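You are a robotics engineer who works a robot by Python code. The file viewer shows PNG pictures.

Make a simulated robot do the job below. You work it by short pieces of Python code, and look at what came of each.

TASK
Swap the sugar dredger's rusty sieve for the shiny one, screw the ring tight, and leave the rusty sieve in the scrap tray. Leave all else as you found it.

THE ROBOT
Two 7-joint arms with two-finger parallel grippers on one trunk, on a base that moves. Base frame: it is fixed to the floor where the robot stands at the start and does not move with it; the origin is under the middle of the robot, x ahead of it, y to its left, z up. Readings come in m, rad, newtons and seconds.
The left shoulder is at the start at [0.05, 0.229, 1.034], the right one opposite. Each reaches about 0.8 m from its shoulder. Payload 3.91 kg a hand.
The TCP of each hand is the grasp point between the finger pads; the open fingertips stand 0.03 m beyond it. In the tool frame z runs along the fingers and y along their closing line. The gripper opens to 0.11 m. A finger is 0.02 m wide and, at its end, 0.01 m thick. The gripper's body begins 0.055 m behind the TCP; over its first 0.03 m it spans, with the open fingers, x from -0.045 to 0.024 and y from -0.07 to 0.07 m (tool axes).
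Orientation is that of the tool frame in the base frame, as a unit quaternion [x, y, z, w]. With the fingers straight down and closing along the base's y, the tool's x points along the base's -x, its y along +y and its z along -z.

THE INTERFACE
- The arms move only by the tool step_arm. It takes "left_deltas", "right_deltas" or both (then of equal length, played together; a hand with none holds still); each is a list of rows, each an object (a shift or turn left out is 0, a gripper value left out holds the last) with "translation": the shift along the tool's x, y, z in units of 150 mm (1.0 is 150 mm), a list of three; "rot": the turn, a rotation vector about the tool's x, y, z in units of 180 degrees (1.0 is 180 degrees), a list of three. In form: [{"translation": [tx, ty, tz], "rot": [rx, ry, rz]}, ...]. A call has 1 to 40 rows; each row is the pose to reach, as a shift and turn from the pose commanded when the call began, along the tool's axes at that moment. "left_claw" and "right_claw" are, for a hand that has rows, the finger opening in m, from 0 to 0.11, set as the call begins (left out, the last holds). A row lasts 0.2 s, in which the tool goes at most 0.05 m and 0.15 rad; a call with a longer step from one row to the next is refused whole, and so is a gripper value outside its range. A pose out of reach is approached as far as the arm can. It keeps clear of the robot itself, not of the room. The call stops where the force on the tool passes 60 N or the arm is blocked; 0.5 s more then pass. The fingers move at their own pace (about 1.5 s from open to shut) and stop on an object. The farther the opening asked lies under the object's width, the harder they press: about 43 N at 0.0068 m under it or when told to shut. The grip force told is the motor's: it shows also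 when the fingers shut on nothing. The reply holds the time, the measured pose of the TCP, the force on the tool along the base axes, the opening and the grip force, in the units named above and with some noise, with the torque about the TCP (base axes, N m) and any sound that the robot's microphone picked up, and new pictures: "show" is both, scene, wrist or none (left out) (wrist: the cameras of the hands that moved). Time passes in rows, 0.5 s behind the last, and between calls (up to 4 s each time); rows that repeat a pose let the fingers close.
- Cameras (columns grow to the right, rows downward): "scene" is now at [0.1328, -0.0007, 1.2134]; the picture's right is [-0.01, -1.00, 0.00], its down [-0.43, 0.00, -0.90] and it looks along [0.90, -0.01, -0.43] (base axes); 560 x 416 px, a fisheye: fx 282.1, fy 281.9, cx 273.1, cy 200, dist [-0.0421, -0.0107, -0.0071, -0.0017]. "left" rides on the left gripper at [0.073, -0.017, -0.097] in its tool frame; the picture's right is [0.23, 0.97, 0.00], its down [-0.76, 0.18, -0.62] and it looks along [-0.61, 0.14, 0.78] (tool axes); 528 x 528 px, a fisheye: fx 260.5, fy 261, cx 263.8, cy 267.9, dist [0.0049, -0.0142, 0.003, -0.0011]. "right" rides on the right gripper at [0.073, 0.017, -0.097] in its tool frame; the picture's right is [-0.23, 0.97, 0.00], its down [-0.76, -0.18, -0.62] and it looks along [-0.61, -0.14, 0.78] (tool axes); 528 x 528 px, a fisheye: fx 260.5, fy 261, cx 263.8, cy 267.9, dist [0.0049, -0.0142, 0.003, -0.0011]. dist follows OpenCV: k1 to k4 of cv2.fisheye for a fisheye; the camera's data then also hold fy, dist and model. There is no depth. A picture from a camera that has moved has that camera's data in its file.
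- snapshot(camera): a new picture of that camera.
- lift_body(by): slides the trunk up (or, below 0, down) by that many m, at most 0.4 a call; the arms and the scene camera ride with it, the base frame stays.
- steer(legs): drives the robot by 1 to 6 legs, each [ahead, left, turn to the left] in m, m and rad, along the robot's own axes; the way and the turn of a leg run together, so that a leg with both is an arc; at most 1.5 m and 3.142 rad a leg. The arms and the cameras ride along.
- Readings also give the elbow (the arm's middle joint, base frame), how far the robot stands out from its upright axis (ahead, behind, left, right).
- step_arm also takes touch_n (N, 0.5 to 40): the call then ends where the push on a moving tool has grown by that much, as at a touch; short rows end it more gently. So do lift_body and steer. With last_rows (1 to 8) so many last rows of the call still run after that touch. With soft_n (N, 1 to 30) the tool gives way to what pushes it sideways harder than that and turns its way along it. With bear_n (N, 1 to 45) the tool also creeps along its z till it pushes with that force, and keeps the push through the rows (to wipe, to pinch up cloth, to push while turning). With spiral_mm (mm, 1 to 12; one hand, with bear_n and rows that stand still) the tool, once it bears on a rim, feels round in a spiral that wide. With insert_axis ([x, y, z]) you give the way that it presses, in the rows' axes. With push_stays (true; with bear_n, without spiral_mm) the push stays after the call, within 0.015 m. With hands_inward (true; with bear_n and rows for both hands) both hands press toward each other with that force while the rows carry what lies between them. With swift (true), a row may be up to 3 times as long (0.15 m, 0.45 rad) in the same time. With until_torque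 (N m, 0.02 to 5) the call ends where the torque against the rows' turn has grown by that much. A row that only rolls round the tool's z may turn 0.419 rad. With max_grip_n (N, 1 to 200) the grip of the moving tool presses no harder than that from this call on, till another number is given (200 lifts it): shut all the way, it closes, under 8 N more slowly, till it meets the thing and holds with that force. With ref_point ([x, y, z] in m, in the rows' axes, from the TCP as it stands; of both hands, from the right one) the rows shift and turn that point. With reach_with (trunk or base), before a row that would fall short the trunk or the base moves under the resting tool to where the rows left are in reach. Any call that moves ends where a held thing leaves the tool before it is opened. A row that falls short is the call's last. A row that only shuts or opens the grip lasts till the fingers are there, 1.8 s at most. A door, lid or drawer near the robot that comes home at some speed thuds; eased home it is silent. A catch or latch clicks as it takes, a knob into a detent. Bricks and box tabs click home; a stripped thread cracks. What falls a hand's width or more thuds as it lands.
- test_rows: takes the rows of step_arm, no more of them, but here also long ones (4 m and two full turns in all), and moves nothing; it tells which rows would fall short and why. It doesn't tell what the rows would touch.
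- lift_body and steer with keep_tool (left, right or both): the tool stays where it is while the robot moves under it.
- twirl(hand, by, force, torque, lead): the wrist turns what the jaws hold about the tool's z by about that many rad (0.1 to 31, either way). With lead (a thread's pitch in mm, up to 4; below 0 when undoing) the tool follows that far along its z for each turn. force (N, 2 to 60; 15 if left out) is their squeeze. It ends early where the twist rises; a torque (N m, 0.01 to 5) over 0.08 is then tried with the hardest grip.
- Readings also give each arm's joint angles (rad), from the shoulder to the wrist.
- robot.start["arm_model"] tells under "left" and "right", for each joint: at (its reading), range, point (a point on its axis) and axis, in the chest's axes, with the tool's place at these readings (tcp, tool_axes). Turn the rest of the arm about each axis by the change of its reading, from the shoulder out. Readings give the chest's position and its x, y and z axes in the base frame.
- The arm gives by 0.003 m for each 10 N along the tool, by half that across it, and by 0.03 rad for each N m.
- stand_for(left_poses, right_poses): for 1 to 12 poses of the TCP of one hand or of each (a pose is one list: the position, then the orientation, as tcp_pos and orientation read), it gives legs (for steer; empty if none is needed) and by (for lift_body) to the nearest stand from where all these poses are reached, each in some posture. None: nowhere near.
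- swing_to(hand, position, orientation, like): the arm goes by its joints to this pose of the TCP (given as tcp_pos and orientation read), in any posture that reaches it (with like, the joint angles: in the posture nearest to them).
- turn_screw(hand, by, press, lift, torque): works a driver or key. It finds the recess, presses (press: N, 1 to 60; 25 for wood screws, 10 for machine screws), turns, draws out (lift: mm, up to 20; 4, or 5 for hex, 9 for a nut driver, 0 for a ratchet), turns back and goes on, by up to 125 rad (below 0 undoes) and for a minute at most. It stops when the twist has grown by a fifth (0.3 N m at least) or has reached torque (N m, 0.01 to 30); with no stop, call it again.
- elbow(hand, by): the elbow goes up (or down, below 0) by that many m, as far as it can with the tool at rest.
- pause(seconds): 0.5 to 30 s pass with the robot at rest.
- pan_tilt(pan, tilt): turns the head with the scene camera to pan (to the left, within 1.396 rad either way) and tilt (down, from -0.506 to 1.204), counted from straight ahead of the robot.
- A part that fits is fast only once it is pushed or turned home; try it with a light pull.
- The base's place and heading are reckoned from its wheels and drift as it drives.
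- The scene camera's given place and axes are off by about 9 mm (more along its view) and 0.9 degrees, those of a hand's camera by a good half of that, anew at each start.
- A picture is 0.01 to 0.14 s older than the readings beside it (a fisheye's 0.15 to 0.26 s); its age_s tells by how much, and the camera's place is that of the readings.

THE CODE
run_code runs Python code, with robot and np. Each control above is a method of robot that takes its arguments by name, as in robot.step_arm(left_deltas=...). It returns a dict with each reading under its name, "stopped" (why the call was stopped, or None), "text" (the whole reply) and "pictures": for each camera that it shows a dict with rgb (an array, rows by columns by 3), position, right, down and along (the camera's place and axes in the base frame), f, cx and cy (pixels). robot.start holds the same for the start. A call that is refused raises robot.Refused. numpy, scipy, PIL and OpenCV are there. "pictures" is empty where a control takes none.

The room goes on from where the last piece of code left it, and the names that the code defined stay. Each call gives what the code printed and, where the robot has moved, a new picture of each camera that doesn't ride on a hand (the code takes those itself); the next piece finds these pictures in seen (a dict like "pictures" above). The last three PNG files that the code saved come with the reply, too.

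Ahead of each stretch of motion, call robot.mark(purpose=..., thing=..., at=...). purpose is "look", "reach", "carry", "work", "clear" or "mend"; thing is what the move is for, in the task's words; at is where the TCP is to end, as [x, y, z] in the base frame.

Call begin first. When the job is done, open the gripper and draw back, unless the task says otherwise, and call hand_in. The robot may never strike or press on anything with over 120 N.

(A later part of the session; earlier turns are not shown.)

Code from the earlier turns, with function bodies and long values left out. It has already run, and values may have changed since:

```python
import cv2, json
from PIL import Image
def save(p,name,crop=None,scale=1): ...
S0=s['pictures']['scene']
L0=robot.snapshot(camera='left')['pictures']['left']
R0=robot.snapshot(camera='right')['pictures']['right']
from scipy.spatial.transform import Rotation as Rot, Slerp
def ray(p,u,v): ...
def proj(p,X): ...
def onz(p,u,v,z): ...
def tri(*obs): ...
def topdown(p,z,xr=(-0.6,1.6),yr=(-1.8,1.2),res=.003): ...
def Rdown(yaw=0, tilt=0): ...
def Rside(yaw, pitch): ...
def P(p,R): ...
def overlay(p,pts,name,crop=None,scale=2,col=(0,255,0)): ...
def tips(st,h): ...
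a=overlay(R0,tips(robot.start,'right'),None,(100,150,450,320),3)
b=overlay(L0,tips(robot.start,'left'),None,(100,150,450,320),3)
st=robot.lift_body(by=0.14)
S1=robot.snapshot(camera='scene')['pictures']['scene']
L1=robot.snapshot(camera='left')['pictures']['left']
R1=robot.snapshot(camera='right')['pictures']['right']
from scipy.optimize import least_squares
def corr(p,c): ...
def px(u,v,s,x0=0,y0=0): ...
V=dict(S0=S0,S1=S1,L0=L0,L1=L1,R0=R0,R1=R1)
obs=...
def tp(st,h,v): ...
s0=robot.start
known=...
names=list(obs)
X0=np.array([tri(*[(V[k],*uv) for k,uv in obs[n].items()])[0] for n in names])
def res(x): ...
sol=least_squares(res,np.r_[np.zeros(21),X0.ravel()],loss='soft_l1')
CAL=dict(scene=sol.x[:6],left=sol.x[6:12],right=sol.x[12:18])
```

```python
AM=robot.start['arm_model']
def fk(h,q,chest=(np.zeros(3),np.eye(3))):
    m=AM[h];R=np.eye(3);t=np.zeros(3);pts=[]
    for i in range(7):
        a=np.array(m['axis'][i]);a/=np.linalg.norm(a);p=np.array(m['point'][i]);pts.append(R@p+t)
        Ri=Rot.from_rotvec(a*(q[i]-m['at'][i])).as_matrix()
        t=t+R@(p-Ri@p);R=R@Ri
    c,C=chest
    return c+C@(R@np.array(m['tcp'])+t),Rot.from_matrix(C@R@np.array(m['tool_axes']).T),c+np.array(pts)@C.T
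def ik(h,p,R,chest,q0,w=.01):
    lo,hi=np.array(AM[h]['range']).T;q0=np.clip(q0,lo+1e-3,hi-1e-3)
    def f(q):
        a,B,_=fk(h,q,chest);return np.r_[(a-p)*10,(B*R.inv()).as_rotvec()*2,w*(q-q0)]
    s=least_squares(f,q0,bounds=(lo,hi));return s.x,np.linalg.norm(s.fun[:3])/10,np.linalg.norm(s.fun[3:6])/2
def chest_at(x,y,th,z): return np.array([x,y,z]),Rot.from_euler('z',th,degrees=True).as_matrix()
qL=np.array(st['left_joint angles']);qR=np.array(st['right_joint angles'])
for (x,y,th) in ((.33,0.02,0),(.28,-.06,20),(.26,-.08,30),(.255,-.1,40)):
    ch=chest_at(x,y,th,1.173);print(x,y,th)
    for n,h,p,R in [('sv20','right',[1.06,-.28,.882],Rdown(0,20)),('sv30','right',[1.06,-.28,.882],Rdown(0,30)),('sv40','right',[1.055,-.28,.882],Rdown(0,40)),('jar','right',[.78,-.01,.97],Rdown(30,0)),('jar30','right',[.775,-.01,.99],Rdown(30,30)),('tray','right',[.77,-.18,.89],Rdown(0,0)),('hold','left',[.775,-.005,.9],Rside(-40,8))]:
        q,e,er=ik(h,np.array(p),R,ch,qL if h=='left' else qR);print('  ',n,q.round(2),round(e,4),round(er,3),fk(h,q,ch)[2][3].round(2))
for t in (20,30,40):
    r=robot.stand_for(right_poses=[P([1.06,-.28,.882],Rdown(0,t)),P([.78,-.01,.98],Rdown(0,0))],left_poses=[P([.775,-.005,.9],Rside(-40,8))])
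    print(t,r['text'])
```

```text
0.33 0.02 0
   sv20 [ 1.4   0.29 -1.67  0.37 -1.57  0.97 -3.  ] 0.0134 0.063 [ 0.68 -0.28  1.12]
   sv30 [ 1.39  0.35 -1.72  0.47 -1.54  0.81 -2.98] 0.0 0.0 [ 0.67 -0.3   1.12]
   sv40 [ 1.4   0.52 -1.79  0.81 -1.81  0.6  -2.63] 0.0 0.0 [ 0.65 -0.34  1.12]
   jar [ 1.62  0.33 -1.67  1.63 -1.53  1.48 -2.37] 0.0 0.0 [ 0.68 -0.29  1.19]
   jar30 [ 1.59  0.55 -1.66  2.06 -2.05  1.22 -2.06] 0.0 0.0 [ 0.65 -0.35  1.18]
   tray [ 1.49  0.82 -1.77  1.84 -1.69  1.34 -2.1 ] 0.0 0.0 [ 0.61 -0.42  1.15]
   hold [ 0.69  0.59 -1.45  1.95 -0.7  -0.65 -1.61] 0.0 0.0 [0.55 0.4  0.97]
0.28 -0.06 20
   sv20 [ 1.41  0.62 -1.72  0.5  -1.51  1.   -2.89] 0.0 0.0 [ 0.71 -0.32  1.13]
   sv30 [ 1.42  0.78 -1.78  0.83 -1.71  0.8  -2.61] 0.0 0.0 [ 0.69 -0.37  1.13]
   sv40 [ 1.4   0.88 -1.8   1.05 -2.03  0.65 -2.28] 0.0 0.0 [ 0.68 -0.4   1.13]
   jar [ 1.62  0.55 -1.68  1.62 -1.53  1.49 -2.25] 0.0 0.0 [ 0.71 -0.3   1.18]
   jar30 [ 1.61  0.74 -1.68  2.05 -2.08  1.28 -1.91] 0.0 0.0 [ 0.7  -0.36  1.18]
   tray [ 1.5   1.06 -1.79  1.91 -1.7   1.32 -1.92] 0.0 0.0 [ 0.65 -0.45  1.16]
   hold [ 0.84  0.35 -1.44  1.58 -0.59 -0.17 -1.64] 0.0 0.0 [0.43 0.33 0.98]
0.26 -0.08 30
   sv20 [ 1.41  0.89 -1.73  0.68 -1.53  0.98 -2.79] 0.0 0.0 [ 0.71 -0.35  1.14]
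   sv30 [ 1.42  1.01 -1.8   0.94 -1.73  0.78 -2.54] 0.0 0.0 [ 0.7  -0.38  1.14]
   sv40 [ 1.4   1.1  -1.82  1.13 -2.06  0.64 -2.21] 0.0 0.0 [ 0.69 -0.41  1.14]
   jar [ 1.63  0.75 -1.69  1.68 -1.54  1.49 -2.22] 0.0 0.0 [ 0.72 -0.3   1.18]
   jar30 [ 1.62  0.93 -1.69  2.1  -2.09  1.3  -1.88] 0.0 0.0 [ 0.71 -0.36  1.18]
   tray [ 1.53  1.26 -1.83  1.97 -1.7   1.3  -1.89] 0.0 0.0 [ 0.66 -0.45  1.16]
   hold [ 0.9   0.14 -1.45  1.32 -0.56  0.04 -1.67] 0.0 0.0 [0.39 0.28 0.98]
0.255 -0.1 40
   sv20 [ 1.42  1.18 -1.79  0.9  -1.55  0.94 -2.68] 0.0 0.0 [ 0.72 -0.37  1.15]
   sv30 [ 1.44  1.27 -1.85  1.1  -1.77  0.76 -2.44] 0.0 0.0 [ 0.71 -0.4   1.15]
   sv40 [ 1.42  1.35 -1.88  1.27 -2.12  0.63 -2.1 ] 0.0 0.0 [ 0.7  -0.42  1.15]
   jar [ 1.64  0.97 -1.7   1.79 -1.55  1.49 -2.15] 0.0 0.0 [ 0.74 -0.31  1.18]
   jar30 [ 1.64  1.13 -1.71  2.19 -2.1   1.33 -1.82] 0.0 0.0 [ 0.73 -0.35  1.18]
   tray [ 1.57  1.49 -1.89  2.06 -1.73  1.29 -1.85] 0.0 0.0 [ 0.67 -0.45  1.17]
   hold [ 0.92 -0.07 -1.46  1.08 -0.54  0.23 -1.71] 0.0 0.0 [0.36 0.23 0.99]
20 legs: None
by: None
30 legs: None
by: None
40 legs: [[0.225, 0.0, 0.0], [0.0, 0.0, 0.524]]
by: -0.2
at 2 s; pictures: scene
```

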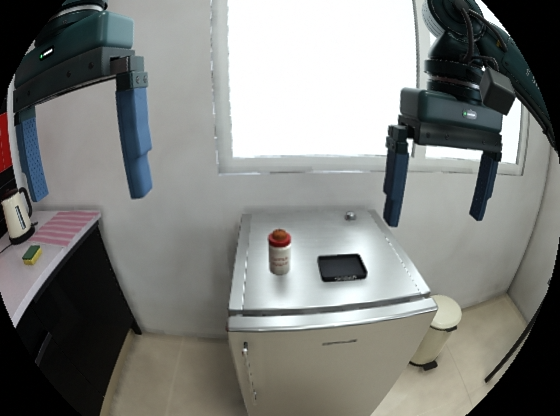

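```python
robot.mark(purpose='reach',thing='sugar dredger',at=[0.66,-0.015,1.251])
st=robot.steer(legs=[[0.215,-0.163,0.611]]);print(st['text'])
st=robot.pan_tilt(pan=-0.8,tilt=0.72);print(st['text'])
st2=st
S2=robot.snapshot(camera='scene')['pictures']['scene']
L2=robot.snapshot(camera='left')['pictures']['left'];R2=robot.snapshot(camera='right')['pictures']['right']
save(S2,'c.png',scale=2);save(L2,'a.png',scale=2);save(R2,'b.png',scale=2)
```

```text
t: 4.7
left_tcp_pos: [0.429, 0.2162, 1.3151]
left_orientation: [-0.297, 0.955, -0.001, 0.0]
left_contact_force: [-0.2, -0.5, -0.7]
left_wrist_torque: [-0.03, 0.01, -0.01]
left_gripper_width: 0.1101
left_grip_force: 0.2
left_joint angles: [2.4, 0.663, -1.485, 1.705, -0.778, 2.009, -1.88]
left_elbow: [0.2099, 0.3682, 1.3636]
right_tcp_pos: [0.6662, -0.0215, 1.2515]
right_orientation: [-0.297, 0.955, 0.0, 0.0]
right_contact_force: [0.2, 0.8, 0.1]
right_wrist_torque: [0.03, -0.01, -0.01]
right_gripper_width: 0.1098
right_grip_force: 0.1
right_joint angles: [2.112, 0.702, -1.379, 1.723, -1.035, 2.011, -1.958]
right_elbow: [0.7058, -0.2855, 1.306]
trunk travel left (down, up): [-0.394, 0.109]
robot x, y, heading: [0.2562, -0.0922, 0.601]
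stands out: [0.424, 0.295, 0.467, 0.481]
chest position: [0.2549, -0.0926, 1.174]
chest axes: [[0.8242, 0.5663, -0.0004], [-0.5663, 0.8242, 0.0001], [0.0004, 0.0002, 1.0]]
head pan, tilt: [-0.007, 0.447]
t: 6.2
left_tcp_pos: [0.4289, 0.216, 1.3152]
left_orientation: [-0.297, 0.955, -0.001, 0.0]
left_contact_force: [-1.0, 0.3, 0.4]
left_wrist_torque: [0.0, 0.01, -0.01]
left_gripper_width: 0.1101
left_grip_force: 0.1
left_joint angles: [2.4, 0.661, -1.485, 1.705, -0.778, 2.009, -1.88]
left_elbow: [0.208, 0.3685, 1.3627]
right_tcp_pos: [0.6662, -0.0217, 1.2517]
right_orientation: [-0.297, 0.955, 0.0, 0.0]
right_contact_force: [-0.9, -0.3, -0.2]
right_wrist_torque: [0.04, 0.01, -0.03]
right_gripper_width: 0.1098
right_grip_force: 0.1
right_joint angles: [2.112, 0.703, -1.379, 1.723, -1.035, 2.011, -1.958]
right_elbow: [0.7067, -0.2882, 1.307]
trunk travel left (down, up): [-0.394, 0.109]
robot x, y, heading: [0.2567, -0.0923, 0.601]
stands out: [0.423, 0.295, 0.467, 0.481]
chest position: [0.255, -0.0928, 1.174]
chest axes: [[0.824, 0.5666, 0.0], [-0.5666, 0.824, 0.0], [0.0, 0.0, 1.0]]
head pan, tilt: [-0.798, 0.723]
at 6 s; pictures: scene, c.png, a.png, b.png
```

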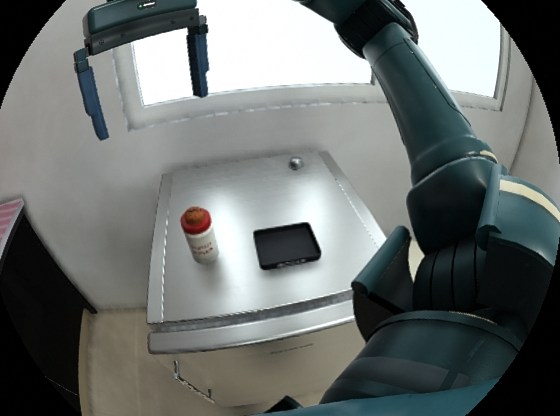

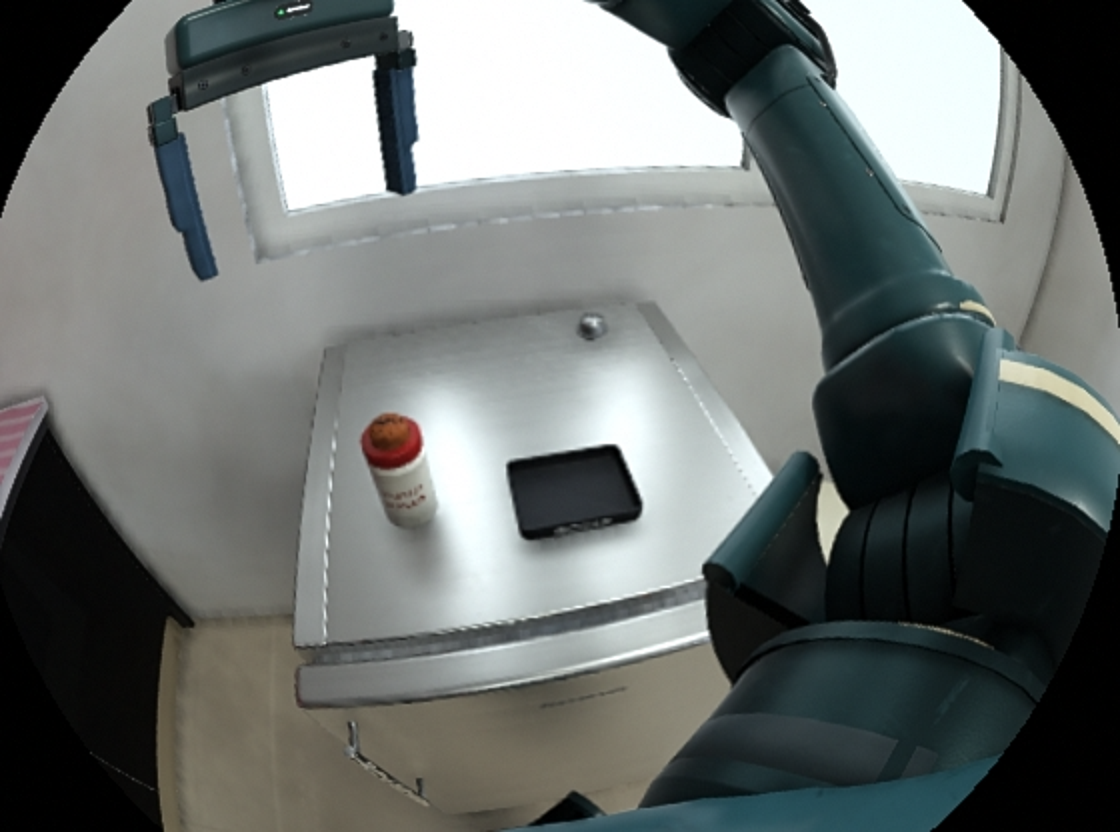

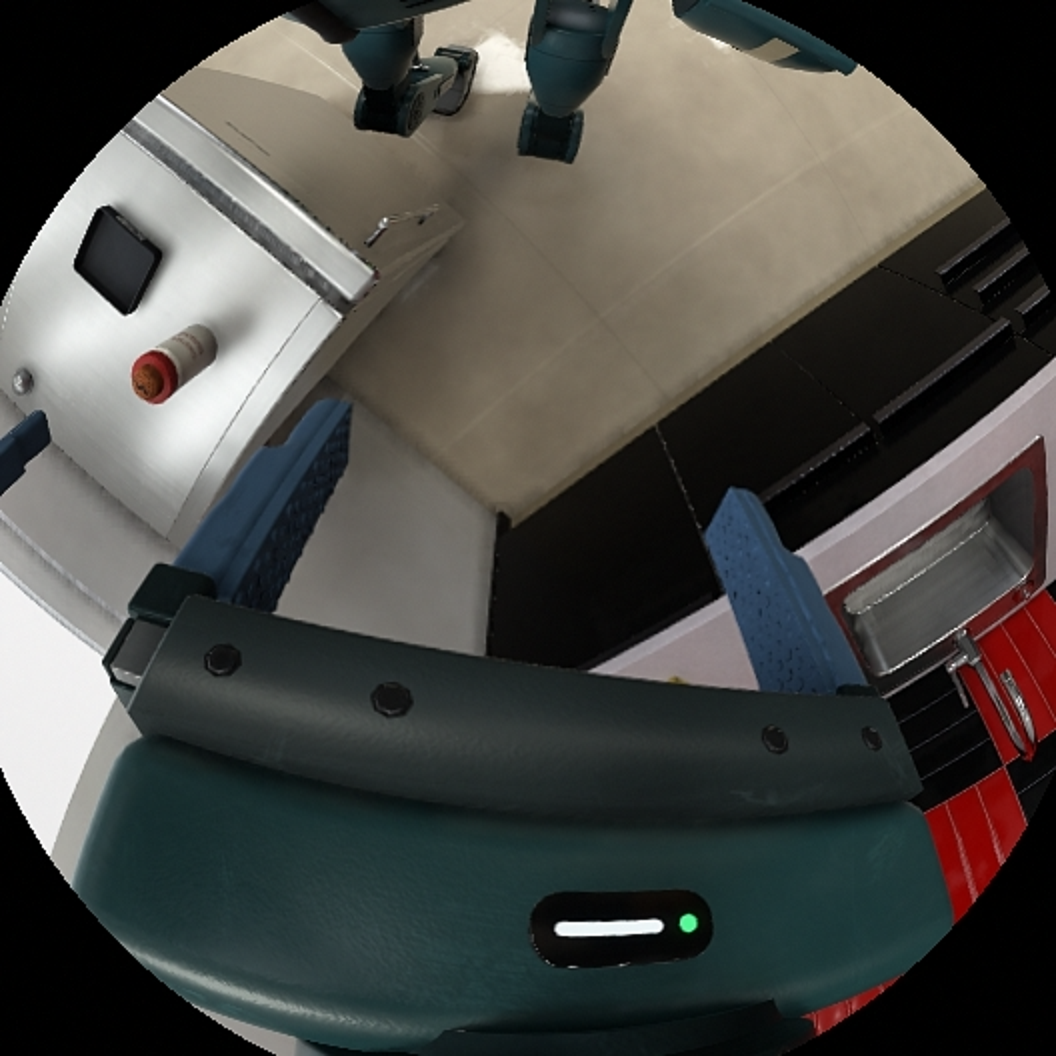

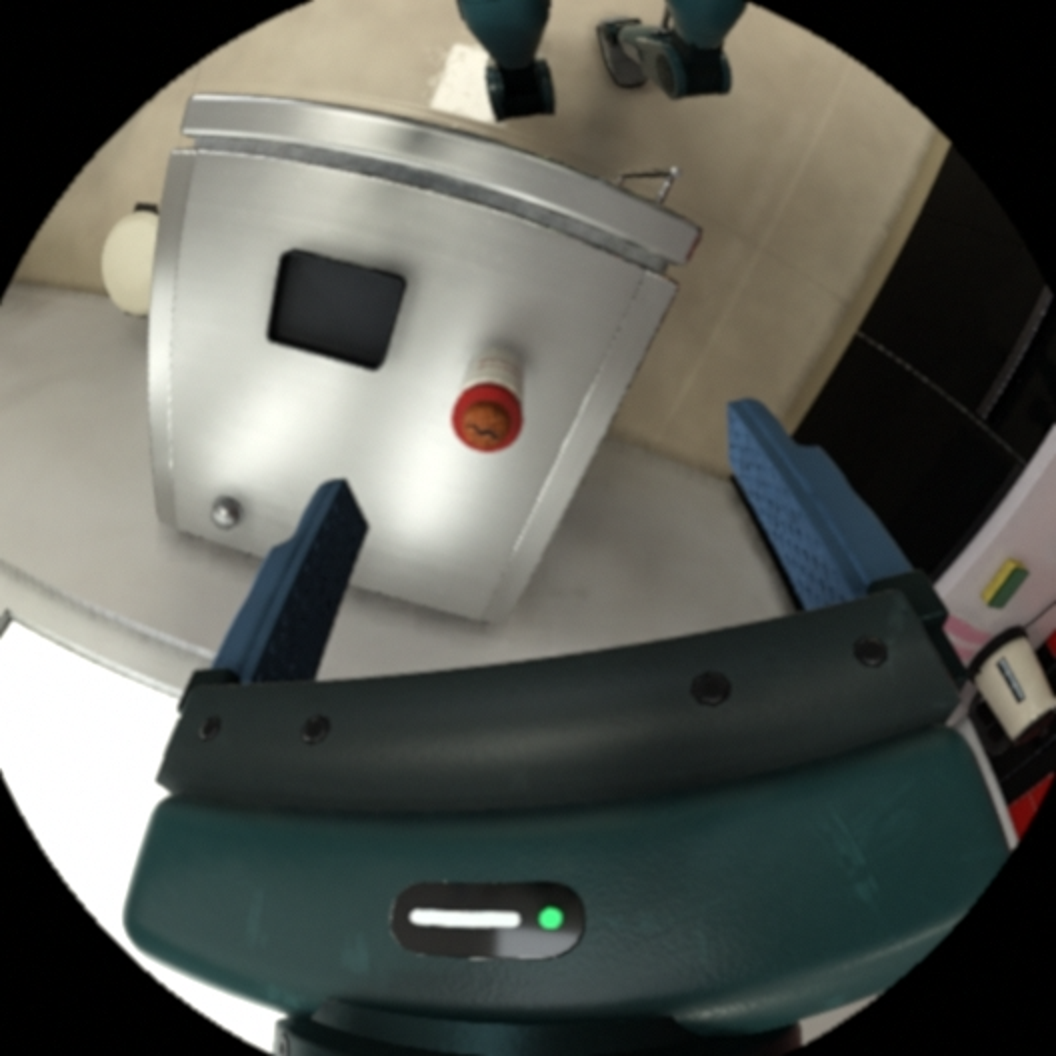

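```python
CS=lambda p:corr(p,CAL['scene']);CL=lambda p:corr(p,CAL['left']);CR=lambda p:corr(p,CAL['right'])
o2={'dome':[(390,433),(147,381),(486,422)],'sieve':[(592,326),(23,381),(226,512)],'topL':[(294,647),(343,316),(677,285)],'backL':[(325,349),(168,540),(508,623)],'trayBL':[(506,462),(128,314),(378,371)],'trayBR':[(616,443),(73,264),(266,338)],'trayFL':[(523,535),(157,256),(407,279)],'trayFR':[(643,511),(100,207),(286,252)]}
for n,(a,b,c) in o2.items():
    X,e=tri((CS(S2),*px(*a,2)),(CL(L2),*px(*b,2)),(CR(R2),*px(*c,2)));print(n,X,np.array(e))
def zoom(p,c,w=35,s=6): return np.array(Image.fromarray(p['rgb']).crop((c[0]-w,c[1]-w,c[0]+w,c[1]+w)).resize((2*w*s,2*w*s),Image.LANCZOS))
save(np.vstack([np.hstack([zoom(S2,(199,235)),zoom(L2,(87,182)),zoom(R2,(244,203))]),np.hstack([zoom(S2,(296,163),15,14),zoom(L2,(15,190),15,14),zoom(R2,(113,256),15,14)])]),'a.png')
```

```text
dome [ 0.7801 -0.016   0.9707] [0.0009 0.0007 0.0008]
sieve [ 1.0574 -0.2864  0.8704] [0.0017 0.0014 0.0005]
topL [0.6264 0.1126 0.8539] [0.0004 0.0006 0.0006]
backL [1.0552 0.0992 0.9089] [0.0077 0.0048 0.0062]
trayBL [ 0.8076 -0.125   0.877 ] [0.0019 0.0028 0.001 ]
trayBR [ 0.8047 -0.247   0.8822] [0.0016 0.0023 0.0008]
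trayFL [ 0.7129 -0.1251  0.8738] [0.0016 0.0012 0.0017]
trayFR [ 0.718  -0.2501  0.87  ] [0.0013 0.0014 0.0022]
at 6 s; pictures: a.png
```

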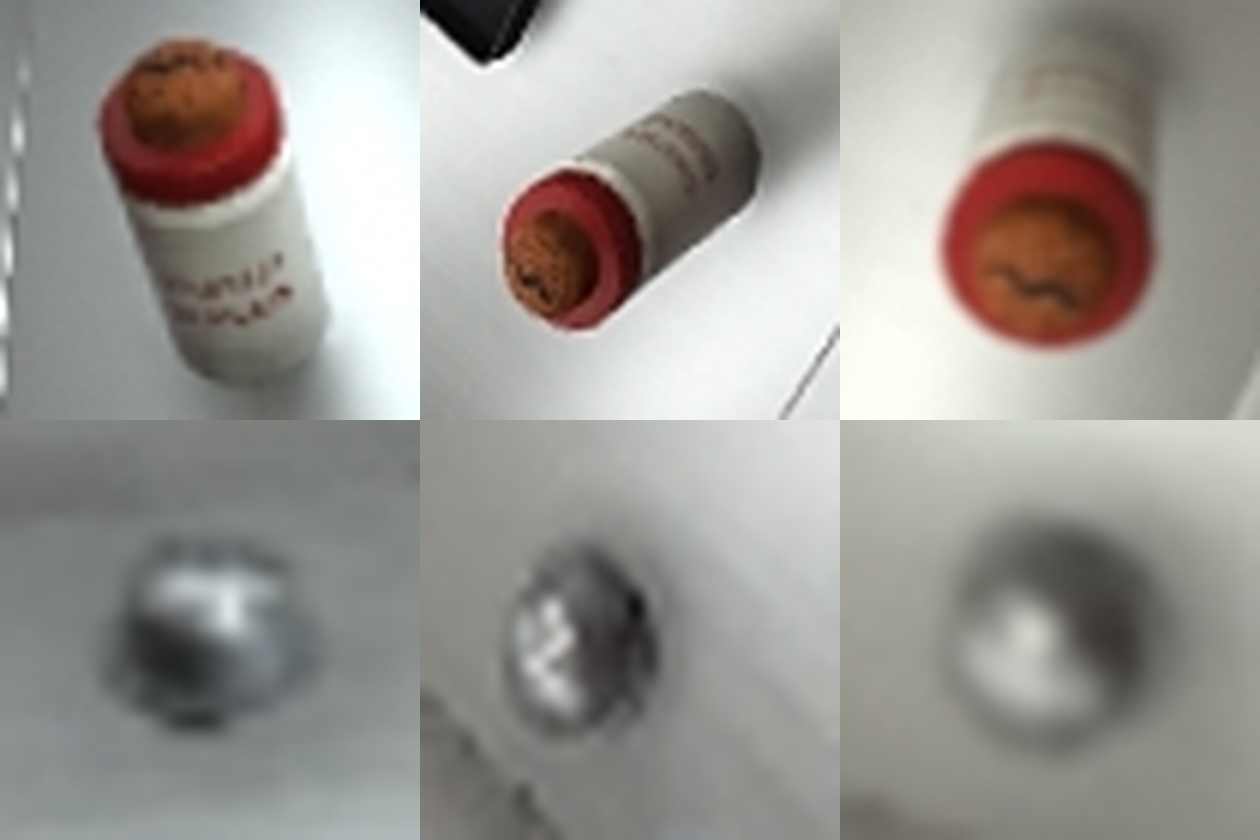

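```python
def circ(c,r,z,n=40): a=np.linspace(0,2*np.pi,n,endpoint=False);return np.stack([c[0]+r*np.cos(a),c[1]+r*np.sin(a),np.full(n,z)],1)
J=np.array([.780,-.016]);ZT=.852
def jarmodel(J): return np.vstack([circ(J,.028,ZT),circ(J,.029,.946),circ(J,.029,.961),circ(J,.018,.961),circ(J,0,.985,1)])
def ovz(p,pts,c,w=35,s=6): return overlay(p,pts,None,(c[0]-w,c[1]-w,c[0]+w,c[1]+w),s)
save(np.hstack([ovz(CS(S2),jarmodel(J),(199,235)),ovz(CL(L2),jarmodel(J),(87,182)),ovz(CR(R2),jarmodel(J),(244,203))]),'a.png')
from scipy.interpolate import CubicSpline
CMD={h:(np.array(st[h+'_tcp_pos']),Rot.from_quat(st[h+'_orientation'])) for h in('left','right')}
def path(h,wps,n=None,v=.035,w=.12):
    # smooth eased path through the waypoints
    ps=[CMD[h][0]]+[np.array(a,float) for a,_ in wps];Rs=[CMD[h][1]]+[b for _,b in wps]
    d=[max(np.linalg.norm(ps[i+1]-ps[i])/v,(Rs[i+1]*Rs[i].inv()).magnitude()/w,1e-3) for i in range(len(wps))]
    T=np.r_[0,np.cumsum(d)]
    from scipy.interpolate import PchipInterpolator
    cs=PchipInterpolator(T,np.array(ps));sl=Slerp(T,Rot.concatenate(Rs))
    if n is None:n=int(np.ceil(T[-1]))+1
    wt=np.ones(n)
    if n>2: wt[0]=wt[-1]=.5
    ts=np.minimum(np.cumsum(wt)/wt.sum()*T[-1],T[-1])
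    return [(cs(t),sl(t)) for t in ts]
def rows(h,poses):
    p0,R0_=CMD[h]
    return [dict(translation=[float(a) for a in R0_.inv().apply(p-p0)/.15],rot=[float(a) for a in (R0_.inv()*R).as_rotvec()/np.pi]) for p,R in poses]
def brief(s,hs=('left','right')):
    print('t',s['t'],'stopped',s['stopped'])
    for h in hs: print(h,*[np.array(s[h+k]) for k in('_tcp_pos','_orientation','_contact_force','_wrist_torque','_gripper_width','_grip_force','_joint angles')])
    kn=('left_','right_','t:','trunk travel','robot x','stands out','chest axes','head pan')
    for l in s['text'].split('\n'):
        if not l.startswith(kn):print('  |',l)
def go(left=None,right=None,**kw):
    global st
    a={}
    if left is not None:a['left_deltas']=rows('left',left)
    if right is not None:a['right_deltas']=rows('right',right)
    st=robot.step_arm(**a,**kw)
    for h,ps in(('left',left),('right',right)):
        if ps is not None:
            if st['stopped'] or 'bear_n' in kw or 'soft_n' in kw: sync(h)
            else: CMD[h]=(np.array(ps[-1][0]),ps[-1][1])
    brief(st);return st
def sync(h): CMD[h]=(np.array(st[h+'_tcp_pos']),Rot.from_quat(st[h+'_orientation']))
def snap(c): return corr(robot.snapshot(camera=c)['pictures'][c],CAL[c])
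RL=Rside(-38,8);zL=RL.apply([0,0,1])
pHold=np.r_[J,ZT+.05]-zL*.012
pl=path('left',[([.56,.17,1.08],Slerp([0,1],Rot.concatenate([CMD['left'][1],RL]))(.6)),(pHold-zL*.085+[0,0,.01],RL)])
print(len(pl))
RR=Rdown(52,0)
pr=path('right',[(np.r_[J,1.07],RR)],n=len(pl))
print(robot.test_rows(left_deltas=rows('left',pl),right_deltas=rows('right',pr))['text'])
ch=(np.array(st['chest position']),np.array(st['chest axes']).T)
q=np.array(st['left_joint angles'])
for p,R in pl[::2]+pl[-1:]:
    q,e,er=ik('left',p,R,ch,q);print(p,q.round(2),round(e,4),fk('left',q,ch)[2][[3,5]].round(2).tolist())
```

```text
20
every row is in reach
[0.4325 0.2159 1.3048] [ 2.38  0.68 -1.5   1.72 -0.77  1.97 -1.85] 0.0 [[0.21, 0.37, 1.36], [0.43, 0.22, 1.49]]
[0.4495 0.2132 1.2633] [ 2.29  0.75 -1.55  1.79 -0.74  1.8  -1.72] 0.0 [[0.2, 0.39, 1.33], [0.45, 0.25, 1.45]]
[0.47   0.2074 1.2219] [ 2.19  0.81 -1.59  1.85 -0.73  1.6  -1.62] 0.0 [[0.2, 0.4, 1.31], [0.46, 0.28, 1.4]]
[0.4934 0.199  1.1806] [ 2.08  0.85 -1.64  1.9  -0.74  1.39 -1.53] 0.0 [[0.2, 0.41, 1.28], [0.47, 0.3, 1.34]]
[0.5192 0.1883 1.1395] [ 1.96  0.87 -1.69  1.94 -0.74  1.16 -1.46] 0.0 [[0.2, 0.42, 1.25], [0.48, 0.31, 1.28]]
[0.547  0.176  1.0984] [ 1.83  0.87 -1.73  1.96 -0.75  0.92 -1.42] 0.0 [[0.21, 0.43, 1.23], [0.49, 0.31, 1.22]]
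[0.5769 0.1603 1.0575] [ 1.68  0.83 -1.76  1.95 -0.74  0.66 -1.39] 0.0 [[0.23, 0.43, 1.19], [0.5, 0.3, 1.16]]
[0.6118 0.1328 1.0167] [ 1.51  0.74 -1.76  1.92 -0.72  0.39 -1.37] 0.0 [[0.26, 0.42, 1.16], [0.51, 0.27, 1.09]]
[0.651  0.096  0.9761] [ 1.31  0.59 -1.72  1.83 -0.7   0.15 -1.37] 0.0 [[0.29, 0.4, 1.1], [0.53, 0.23, 1.03]]
[0.6934 0.054  0.9356] [ 1.05  0.41 -1.59  1.67 -0.72 -0.02 -1.39] 0.0 [[0.32, 0.35, 1.03], [0.55, 0.17, 0.97]]
[0.7043 0.0431 0.9255] [ 0.97  0.35 -1.54  1.62 -0.74 -0.04 -1.4 ] 0.0 [[0.32, 0.34, 1.01], [0.56, 0.16, 0.95]]
at 6 s; pictures: scene, a.png
```

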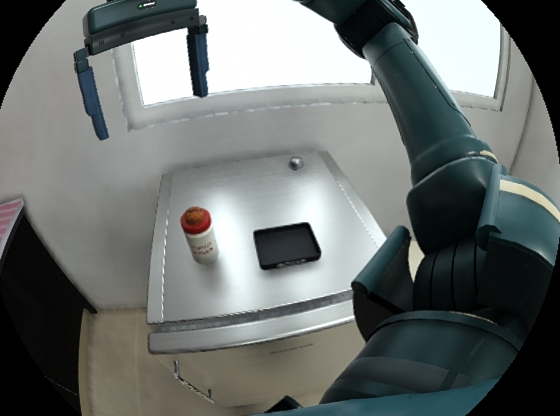

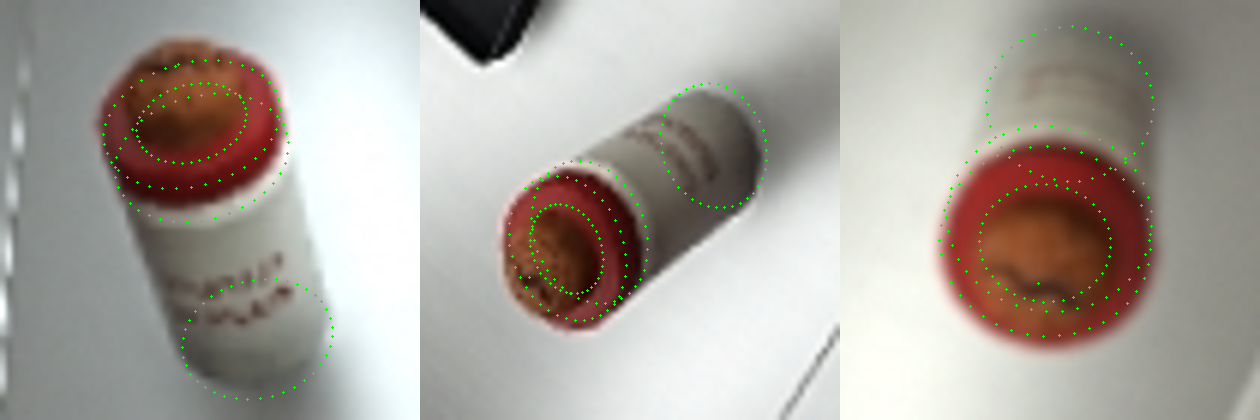

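```python
J=np.array([.783,-.016])
pHold=np.r_[J,ZT+.05]-zL*.012
pl=path('left',[([.56,.17,1.08],Slerp([0,1],Rot.concatenate([CMD['left'][1],RL]))(.6)),(pHold-zL*.075+[0,0,.008],RL)])
RR=Rdown(142,0)
pr=path('right',[(np.r_[J,1.06],RR)],n=len(pl))
t=robot.test_rows(left_deltas=rows('left',pl),right_deltas=rows('right',pr))['text'];print(t)
assert 'every row' in t
robot.mark(purpose='reach',thing='sugar dredger and its ring',at=[float(a) for a in pl[-1][0]])
go(pl,pr,left_claw=.09,right_claw=.08)
st3=st;S3,L3,R3=snap('scene'),snap('left'),snap('right')
save(L3,'a.png',scale=2);save(R3,'b.png',scale=2)
```

```text
right hand would fall short: row 11, 12, 13, 14, 15, 16, 17, 18, 19, 20 (row 11: joint 6, 7 at its end (1 is at the shoulder); short by 0.011 m and 0.087 rad; another posture of the arm reaches the last pose; with reach_with the robot looks for a place from which the rows are in reach)
Traceback (most recent call last):
  File "code12", line 8, in <module>
    assert 'every row' in t
           ^^^^^^^^^^^^^^^^
AssertionError
at 6 s; pictures: scene
```

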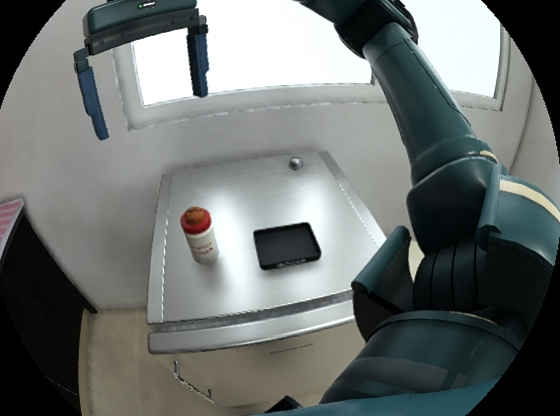

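```python
RR=Rdown(-38,0)
pr=path('right',[(np.r_[J,1.06],RR)],n=len(pl))
t=robot.test_rows(left_deltas=rows('left',pl),right_deltas=rows('right',pr))['text'];print(t)
assert 'every row' in t
robot.mark(purpose='reach',thing='sugar dredger and its ring',at=[float(a) for a in pl[-1][0]])
go(pl,pr,left_claw=.09,right_claw=.08)
st3=st;S3,L3,R3=snap('scene'),snap('left'),snap('right')
save(L3,'a.png',scale=2);save(R3,'b.png',scale=2)
```

```text
every row is in reach
t 10.7 stopped None
left [0.7144 0.038  0.9214] [ 0.714 -0.244  0.622  0.211] [ 0.4 -0.2  0.7] [-0.01 -0.02  0.  ] 0.0898 0.0 [ 0.955  0.312 -1.527  1.569 -0.744 -0.03  -1.414]
right [ 0.7822 -0.0163  1.0589] [0.325 0.946 0.    0.   ] [0.5 0.6 0.7] [0. 0. 0.] 0.0802 0.1 [ 1.939  0.826 -1.836  1.691 -1.325  1.552 -1.047]
  | left joints allow a turn about the tool's z of: [2.793, -6.283]
  | right joints allow a turn about the tool's z of: [4.189, -1.92]
  | chest position: [0.2537, -0.0921, 1.1748]
at 11 s; pictures: scene, a.png, b.png
```

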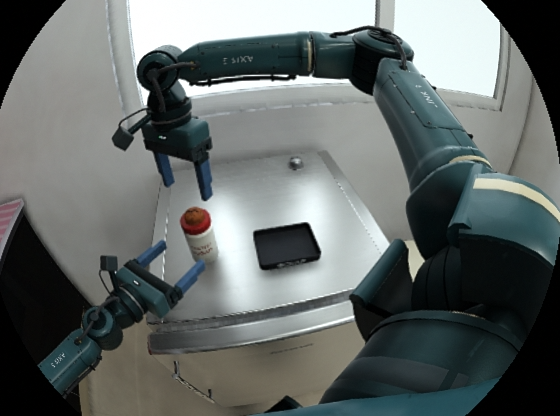

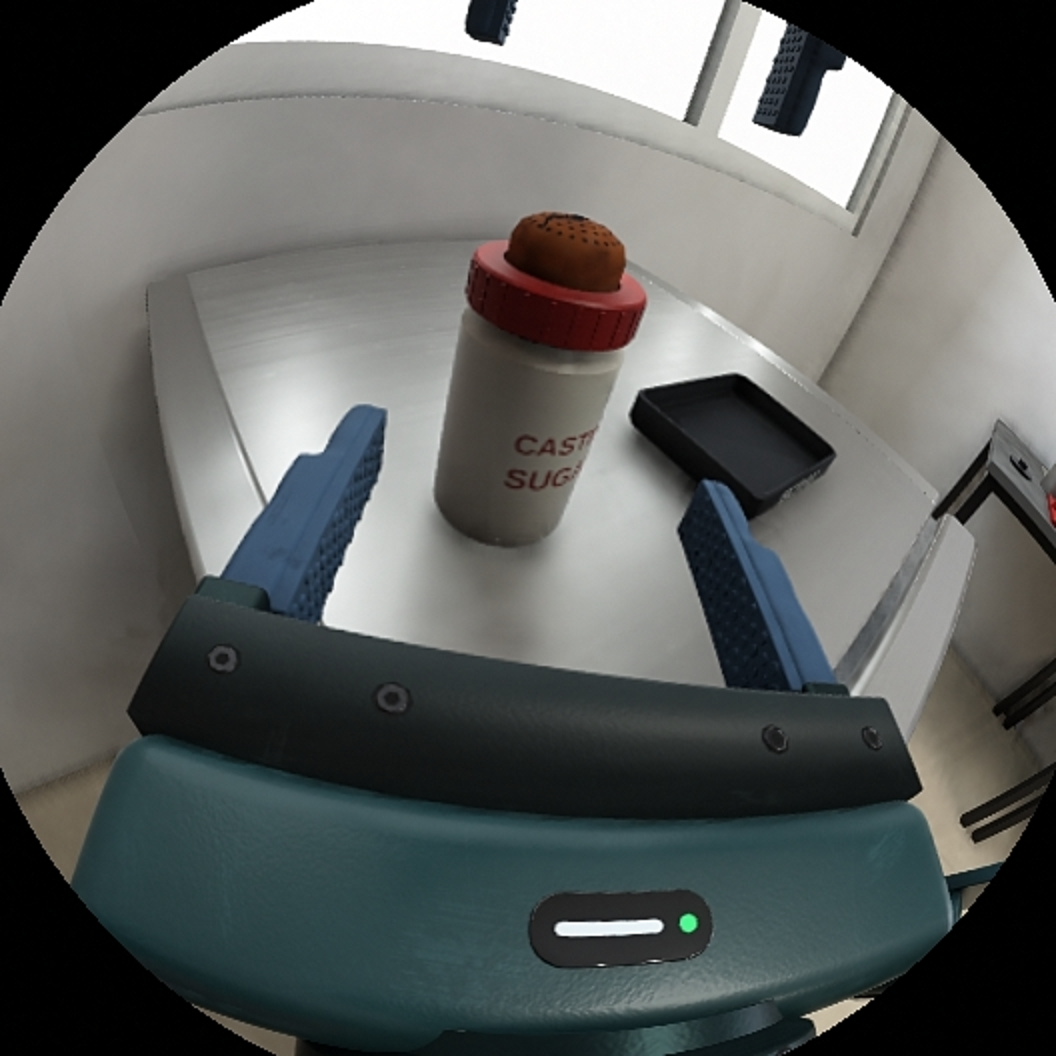

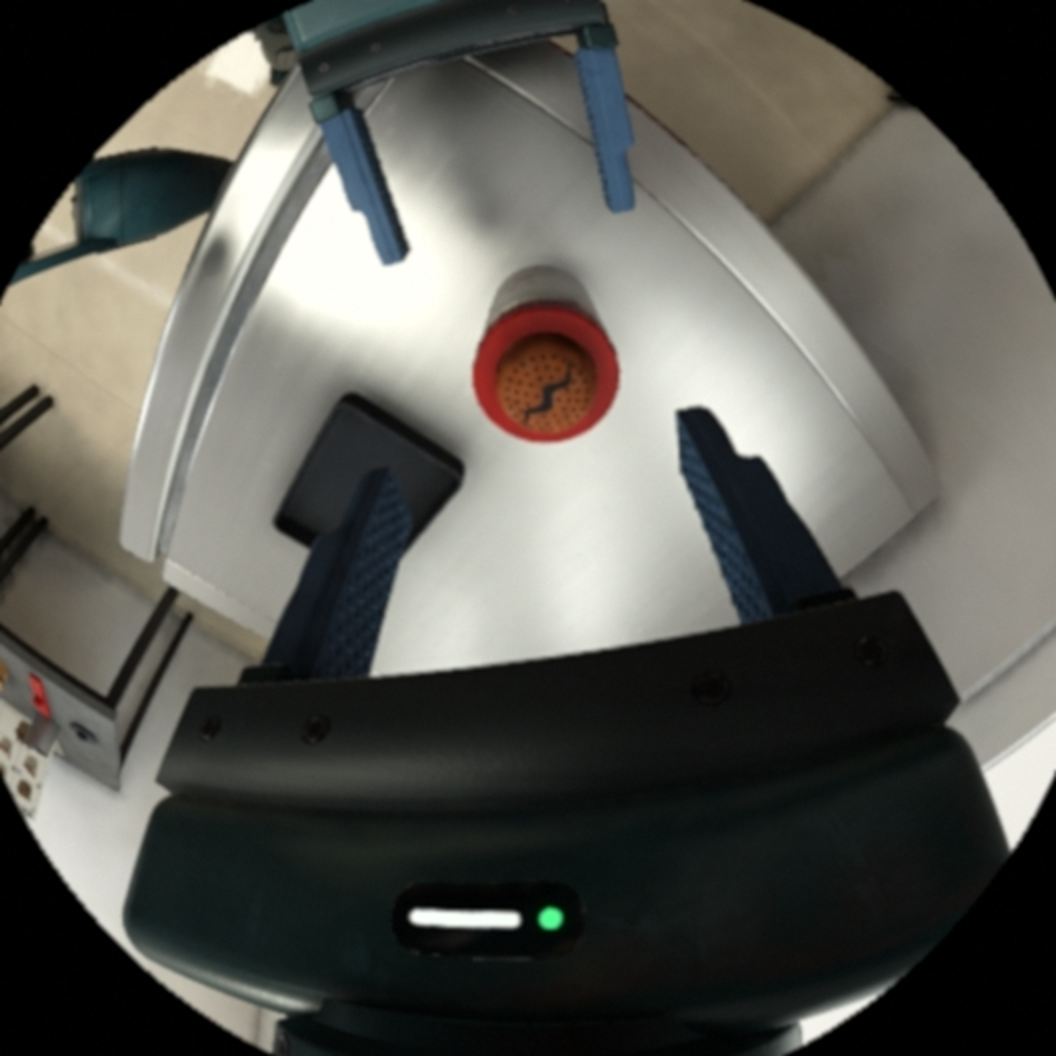

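```python
def padc(s,h):
    w=s[h+'_gripper_width']/2+.001
    return np.array([tp(s,h,[x*.0093,y*w,.03]) for y in(1,-1) for x in(1,-1)])
ims=[]
for p in (L3,R3,S3):
    row=[]
    for h in('left','right'):
        pc=padc(st3,h)
        for i in(0,2):
            c=proj(p,pc[i:i+2]).mean(0).round().astype(int);c=(int(c[0]),int(c[1]));print(h,i,c)
            row.append(ovz(p,pc,c,25,7))
    ims.append(np.hstack(row))
save(np.vstack(ims),'a.png')
```

```text
left 0 (348, 252)
left 2 (198, 221)
right 0 (258, 25)
right 2 (387, 67)
left 0 (203, 129)
left 2 (303, 105)
right 0 (335, 221)
right 2 (199, 247)
left 0 (201, 263)
left 2 (166, 246)
right 0 (172, 186)
right 2 (206, 198)
at 11 s; pictures: a.png
```

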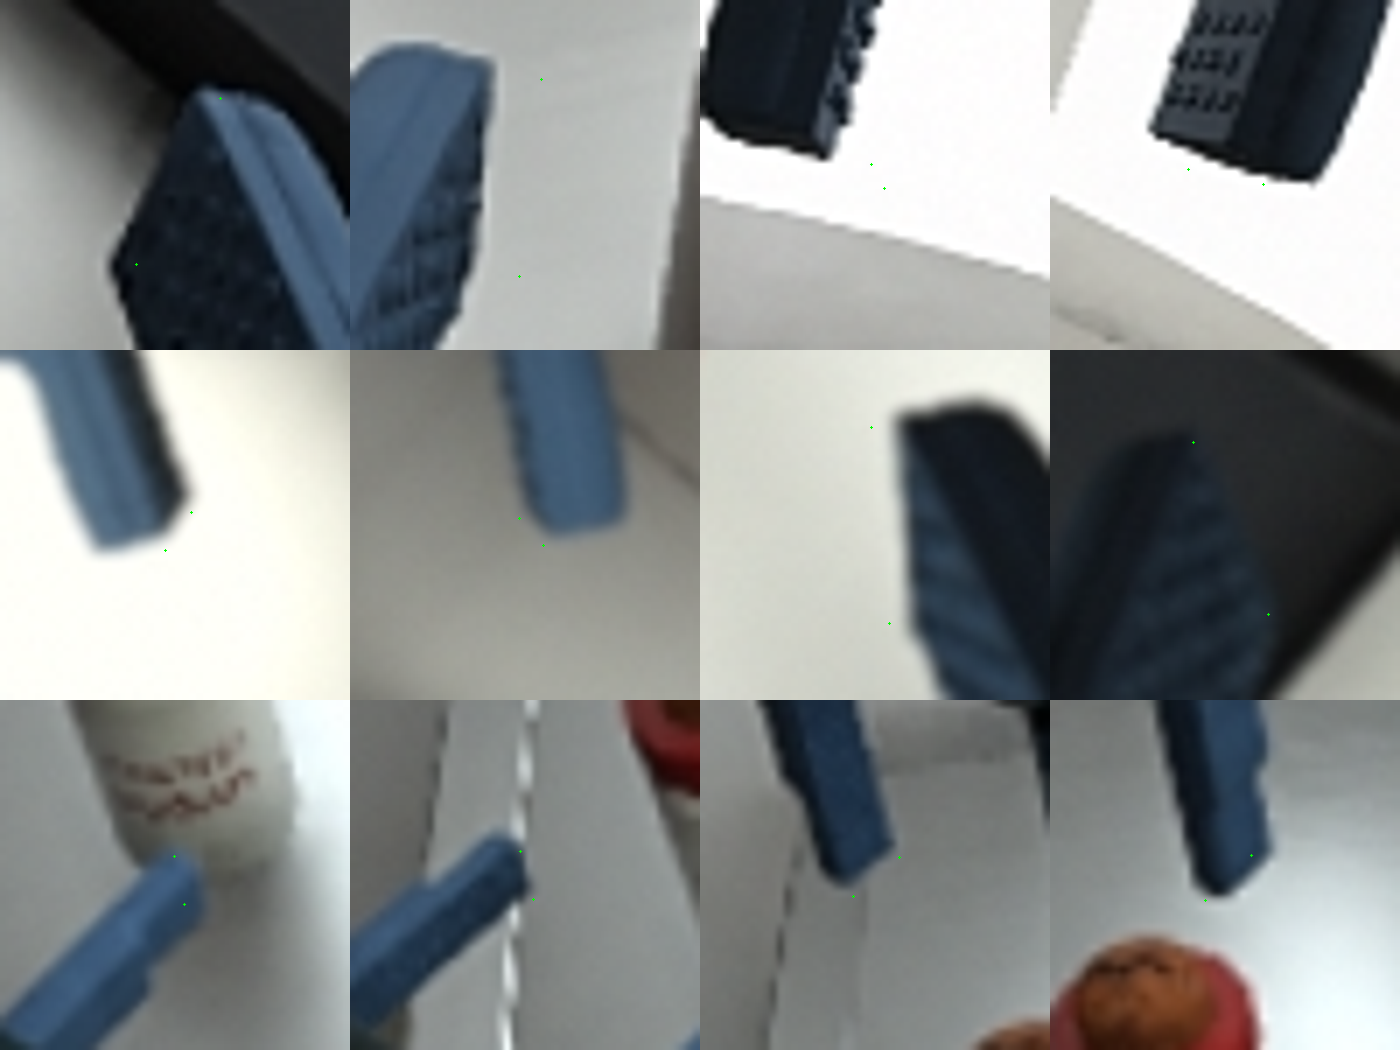

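```python
def raw(c): return robot.snapshot(camera=c)['pictures'][c]
S3r,L3r,R3r=raw('scene'),raw('left'),raw('right')
for p,s,h in((L0,s0,'left'),(L2,st2,'left'),(L3r,st3,'left'),(R0,s0,'right'),(R2,st2,'right'),(R3r,st3,'right')):
    Ri=Rot.from_quat(s[h+'_orientation']).inv();print(Ri.apply(p['position']-np.array(s[h+'_tcp_pos'])),Ri.apply(p['along']),Ri.apply(p['right']))
V.update(S2=S2,L2=L2,R2=R2,S3=S3r,L3=L3r,R3=R3r)
def zp(c,u,v,w=25,s=7): return px(u%350,v%350,s,c[0]-w,c[1]-w)
known3=[('L3',st3,'left',(1,1),zp((348,252),199,92)),('L3',st3,'left',(-1,1),zp((348,252),109,268)),
('L3',st3,'left',(1,-1),zp((198,221),495,63)),('L3',st3,'left',(-1,-1),zp((198,221),473,268)),
('L3',st3,'right',(-1,1),zp((258,25),831,161)),('L3',st3,'right',(1,1),zp((258,25),814,139)),('L3',st3,'right',(-1,-1),zp((387,67),1149,132)),('L3',st3,'right',(1,-1),zp((387,67),1228,147)),
('R3',st3,'left',(1,1),zp((203,129),165,535)),('R3',st3,'left',(-1,1),zp((203,129),192,497)),('R3',st3,'left',(1,-1),zp((303,105),545,537)),('R3',st3,'left',(-1,-1),zp((303,105),526,515)),
('R3',st3,'right',(1,1),zp((335,221),895,414)),('R3',st3,'right',(-1,1),zp((335,221),911,628)),('R3',st3,'right',(1,-1),zp((199,247),1192,428)),('R3',st3,'right',(-1,-1),zp((199,247),1277,620)),
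('S3',st3,'right',(-1,1),zp((172,186),894,848)),('S3',st3,'right',(1,1),zp((172,186),848,887)),('S3',st3,'left',(1,-1),zp((166,246),518,845)),('S3',st3,'left',(-1,-1),zp((166,246),531,892))]
def redhull(p,c,rad):
    im=p['rgb'].astype(np.float32);S=4
    x0,y0=max(int(c[0]-rad),0),max(int(c[1]-rad),0);sub=cv2.resize(im[y0:int(c[1]+rad),x0:int(c[0]+rad)],None,fx=S,fy=S,interpolation=cv2.INTER_LINEAR)
    r,g,b=sub[...,0],sub[...,1],sub[...,2]
    m=((r>1.45*g)&(r>30)&((g-b)<.13*(r-g))).astype(np.uint8)
    m=cv2.morphologyEx(m,cv2.MORPH_OPEN,np.ones((5,5),np.uint8))
    n,lab,stt,_=cv2.connectedComponentsWithStats(m);m=(lab==1+np.argmax(stt[1:,4])).astype(np.uint8)
    cs=max(cv2.findContours(m,cv2.RETR_EXTERNAL,cv2.CHAIN_APPROX_NONE)[0],key=len);hull=cv2.convexHull(cs)
    pts=np.array([q[0] for q in cs if cv2.pointPolygonTest(hull,(float(q[0][0]),float(q[0][1])),True)<2.5],float)
    pts=pts[np.linspace(0,len(pts)-1,30).astype(int)]
    return (pts+.5)/S-.5+[x0,y0]
from scipy.spatial import ConvexHull
def hulldist(uv,pts):
    E=ConvexHull(uv).equations;return (pts@E[:,:2].T+E[:,2]).max(1)
def ringpts(c,r,z0,z1): return np.vstack([circ(c,r,z0,60),circ(c,r,z1-.001,60),circ(c,r-.001,z1,60)])
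cn=dict(S='scene',L='left',R='right')
RH={k:redhull(V[k],proj(corr(V[k],CAL[cn[k[0]]]),np.r_[J,.957])[0],65) for k in('S2','L2','R2','S3','L3','R3')}
obs2={n:dict(S2=px(*a,2),L2=px(*b,2),R2=px(*c,2)) for n,(a,b,c) in o2.items() if n in('sieve','topL')}
obs2['cab']=dict(S2=px(195,626,2),L2=px(497,513,2))
allobs=[(n,o) for n,o in obs.items()]+[(n,o) for n,o in obs2.items()]
X0=np.array([tri(*[(corr(V[k],CAL[cn[k[0]]]),*uv) for k,uv in o.items()])[0] for n,o in allobs])
def res(x,show=False):
    C=dict(S=x[:6],L=x[6:12],R=x[12:18]);X=x[26:].reshape(-1,3);r=[]
    W={k:corr(v,C[k[0]]) for k,v in V.items()}
    for (n,o),Xi in zip(allobs,X):
        for k,uv in o.items(): r+=list((proj(W[k],Xi)[0]-uv)/1.5)
        if n in('cab','leg','corner'): r.append(Xi[2]/.005)
    for k,s,h,sg,uv in known+known3:
        e=proj(W[k],tp(s,h,[sg[0]*(.009+x[18]),sg[1]*(s[h+'_gripper_width']/2+x[19]),.03+x[20]]))[0]-uv;r+=list(e)
        if show:print(k,h,sg,e.round(1))
    for k,pts in RH.items():
        e=hulldist(proj(W[k],ringpts(x[21:23],*x[23:26])),pts);r+=list(e/1.5)
        if show:print(k,e.mean().round(2),e.std().round(2))
    r+=list(x[:6]/[.006,.006,.012,.012,.012,.012])+list(x[6:12]/[.004,.004,.006,.008,.008,.008])+list(x[12:18]/[.004,.004,.006,.008,.008,.008])+list(x[18:21]/.001)
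    return np.array(r)
sol=least_squares(res,np.r_[sol.x[:21],J,.028,.949,.964,X0.ravel()],loss='soft_l1',x_scale=.01,max_nfev=40)
res(sol.x,True)
print(sol.x[:18].reshape(3,6),sol.x[18:21],sol.x[21:26],sol.x[-9:])
```

```text
[ 0.0726 -0.0154 -0.0966] [-0.6054  0.1424  0.7831] [ 0.2282  0.9737 -0.0006]
[ 0.0738 -0.018  -0.0966] [-0.6069  0.1414  0.7822] [0.2284 0.9736 0.0012]
[ 0.0741 -0.0189 -0.0976] [-0.6076  0.143   0.7812] [0.2293 0.9733 0.0003]
[ 0.0729  0.0166 -0.0959] [-0.6102 -0.1401  0.7798] [-0.2249  0.9744 -0.001 ]
[ 0.0731  0.0184 -0.0965] [-0.6073 -0.1417  0.7818] [-0.2281  0.9736 -0.0008]
[ 0.0738  0.0183 -0.0977] [-0.6074 -0.1417  0.7816] [-0.2279  0.9737 -0.0005]
S0 left (1, -1, 0) [-0.9 -0.3]
S0 left (1, 1, 0) [-0.2 -0. ]
S0 left (-1, 1, 0) [-0.8 -1.3]
S0 right (1, 1, 0) [0.3 0.4]
S0 right (1, -1, 0) [-0.1 -0.6]
S0 right (-1, -1, 0) [-0.6 -1. ]
R0 right (1, 1, 0) [ 1.  -0.8]
R0 right (-1, 1, 0) [ 0.6 -0.8]
R0 right (1, -1, 0) [-0.4 -0.5]
R0 right (-1, -1, 0) [0.4 0.9]
L0 left (1, -1, 0) [-7.4 -0.2]
L0 left (-1, -1, 0) [-6.4  0.3]
L0 left (1, 1, 0) [-4.1 -2.1]
L0 left (-1, 1, 0) [-3.5 -1. ]
L3 left (1, 1) [-0.7 -0.3]
L3 left (-1, 1) [-0.  -0.7]
L3 left (1, -1) [-0.6  1.2]
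L3 left (-1, -1) [-0.1  1.1]
L3 right (-1, 1) [1.6 0.2]
L3 right (1, 1) [ 1.3 -0.4]
L3 right (-1, -1) [2.2 0.6]
L3 right (1, -1) [1.7 0.2]
R3 left (1, 1) [0.1 1.3]
R3 left (-1, 1) [-0.1  1.2]
R3 left (1, -1) [0.4 0.1]
R3 left (-1, -1) [-0.5 -0.6]
R3 right (1, 1) [-2.  1.]
R3 right (-1, 1) [-1.7 -0.6]
R3 right (1, -1) [-0.1  1.6]
R3 right (-1, -1) [-1.1 -0.5]
S3 right (-1, 1) [0.6 0.2]
S3 right (1, 1) [0.6 0.4]
S3 left (1, -1) [ 0.2 -0.4]
S3 left (-1, -1) [ 0.2 -0.2]
S2 -0.31 0.32
L2 -0.03 0.53
R2 -0.41 0.35
S3 -0.33 0.31
L3 0.32 0.45
R3 0.16 0.42
[[-0.0024 -0.0072  0.0162  0.0131 -0.0121  0.0178]
 [-0.0021 -0.0033  0.0022 -0.0057 -0.0038 -0.0034]
 [-0.0017 -0.0013  0.0012 -0.001  -0.0031 -0.0046]] [0.0004 0.0006 0.0004] [ 0.7877 -0.0137  0.029   0.9419  0.9572] [ 1.0635 -0.2888  0.8625  0.6289  0.1156  0.8447  1.1463  0.8431 -0.    ]
at 11 s; pictures: none, as the robot has not moved
```

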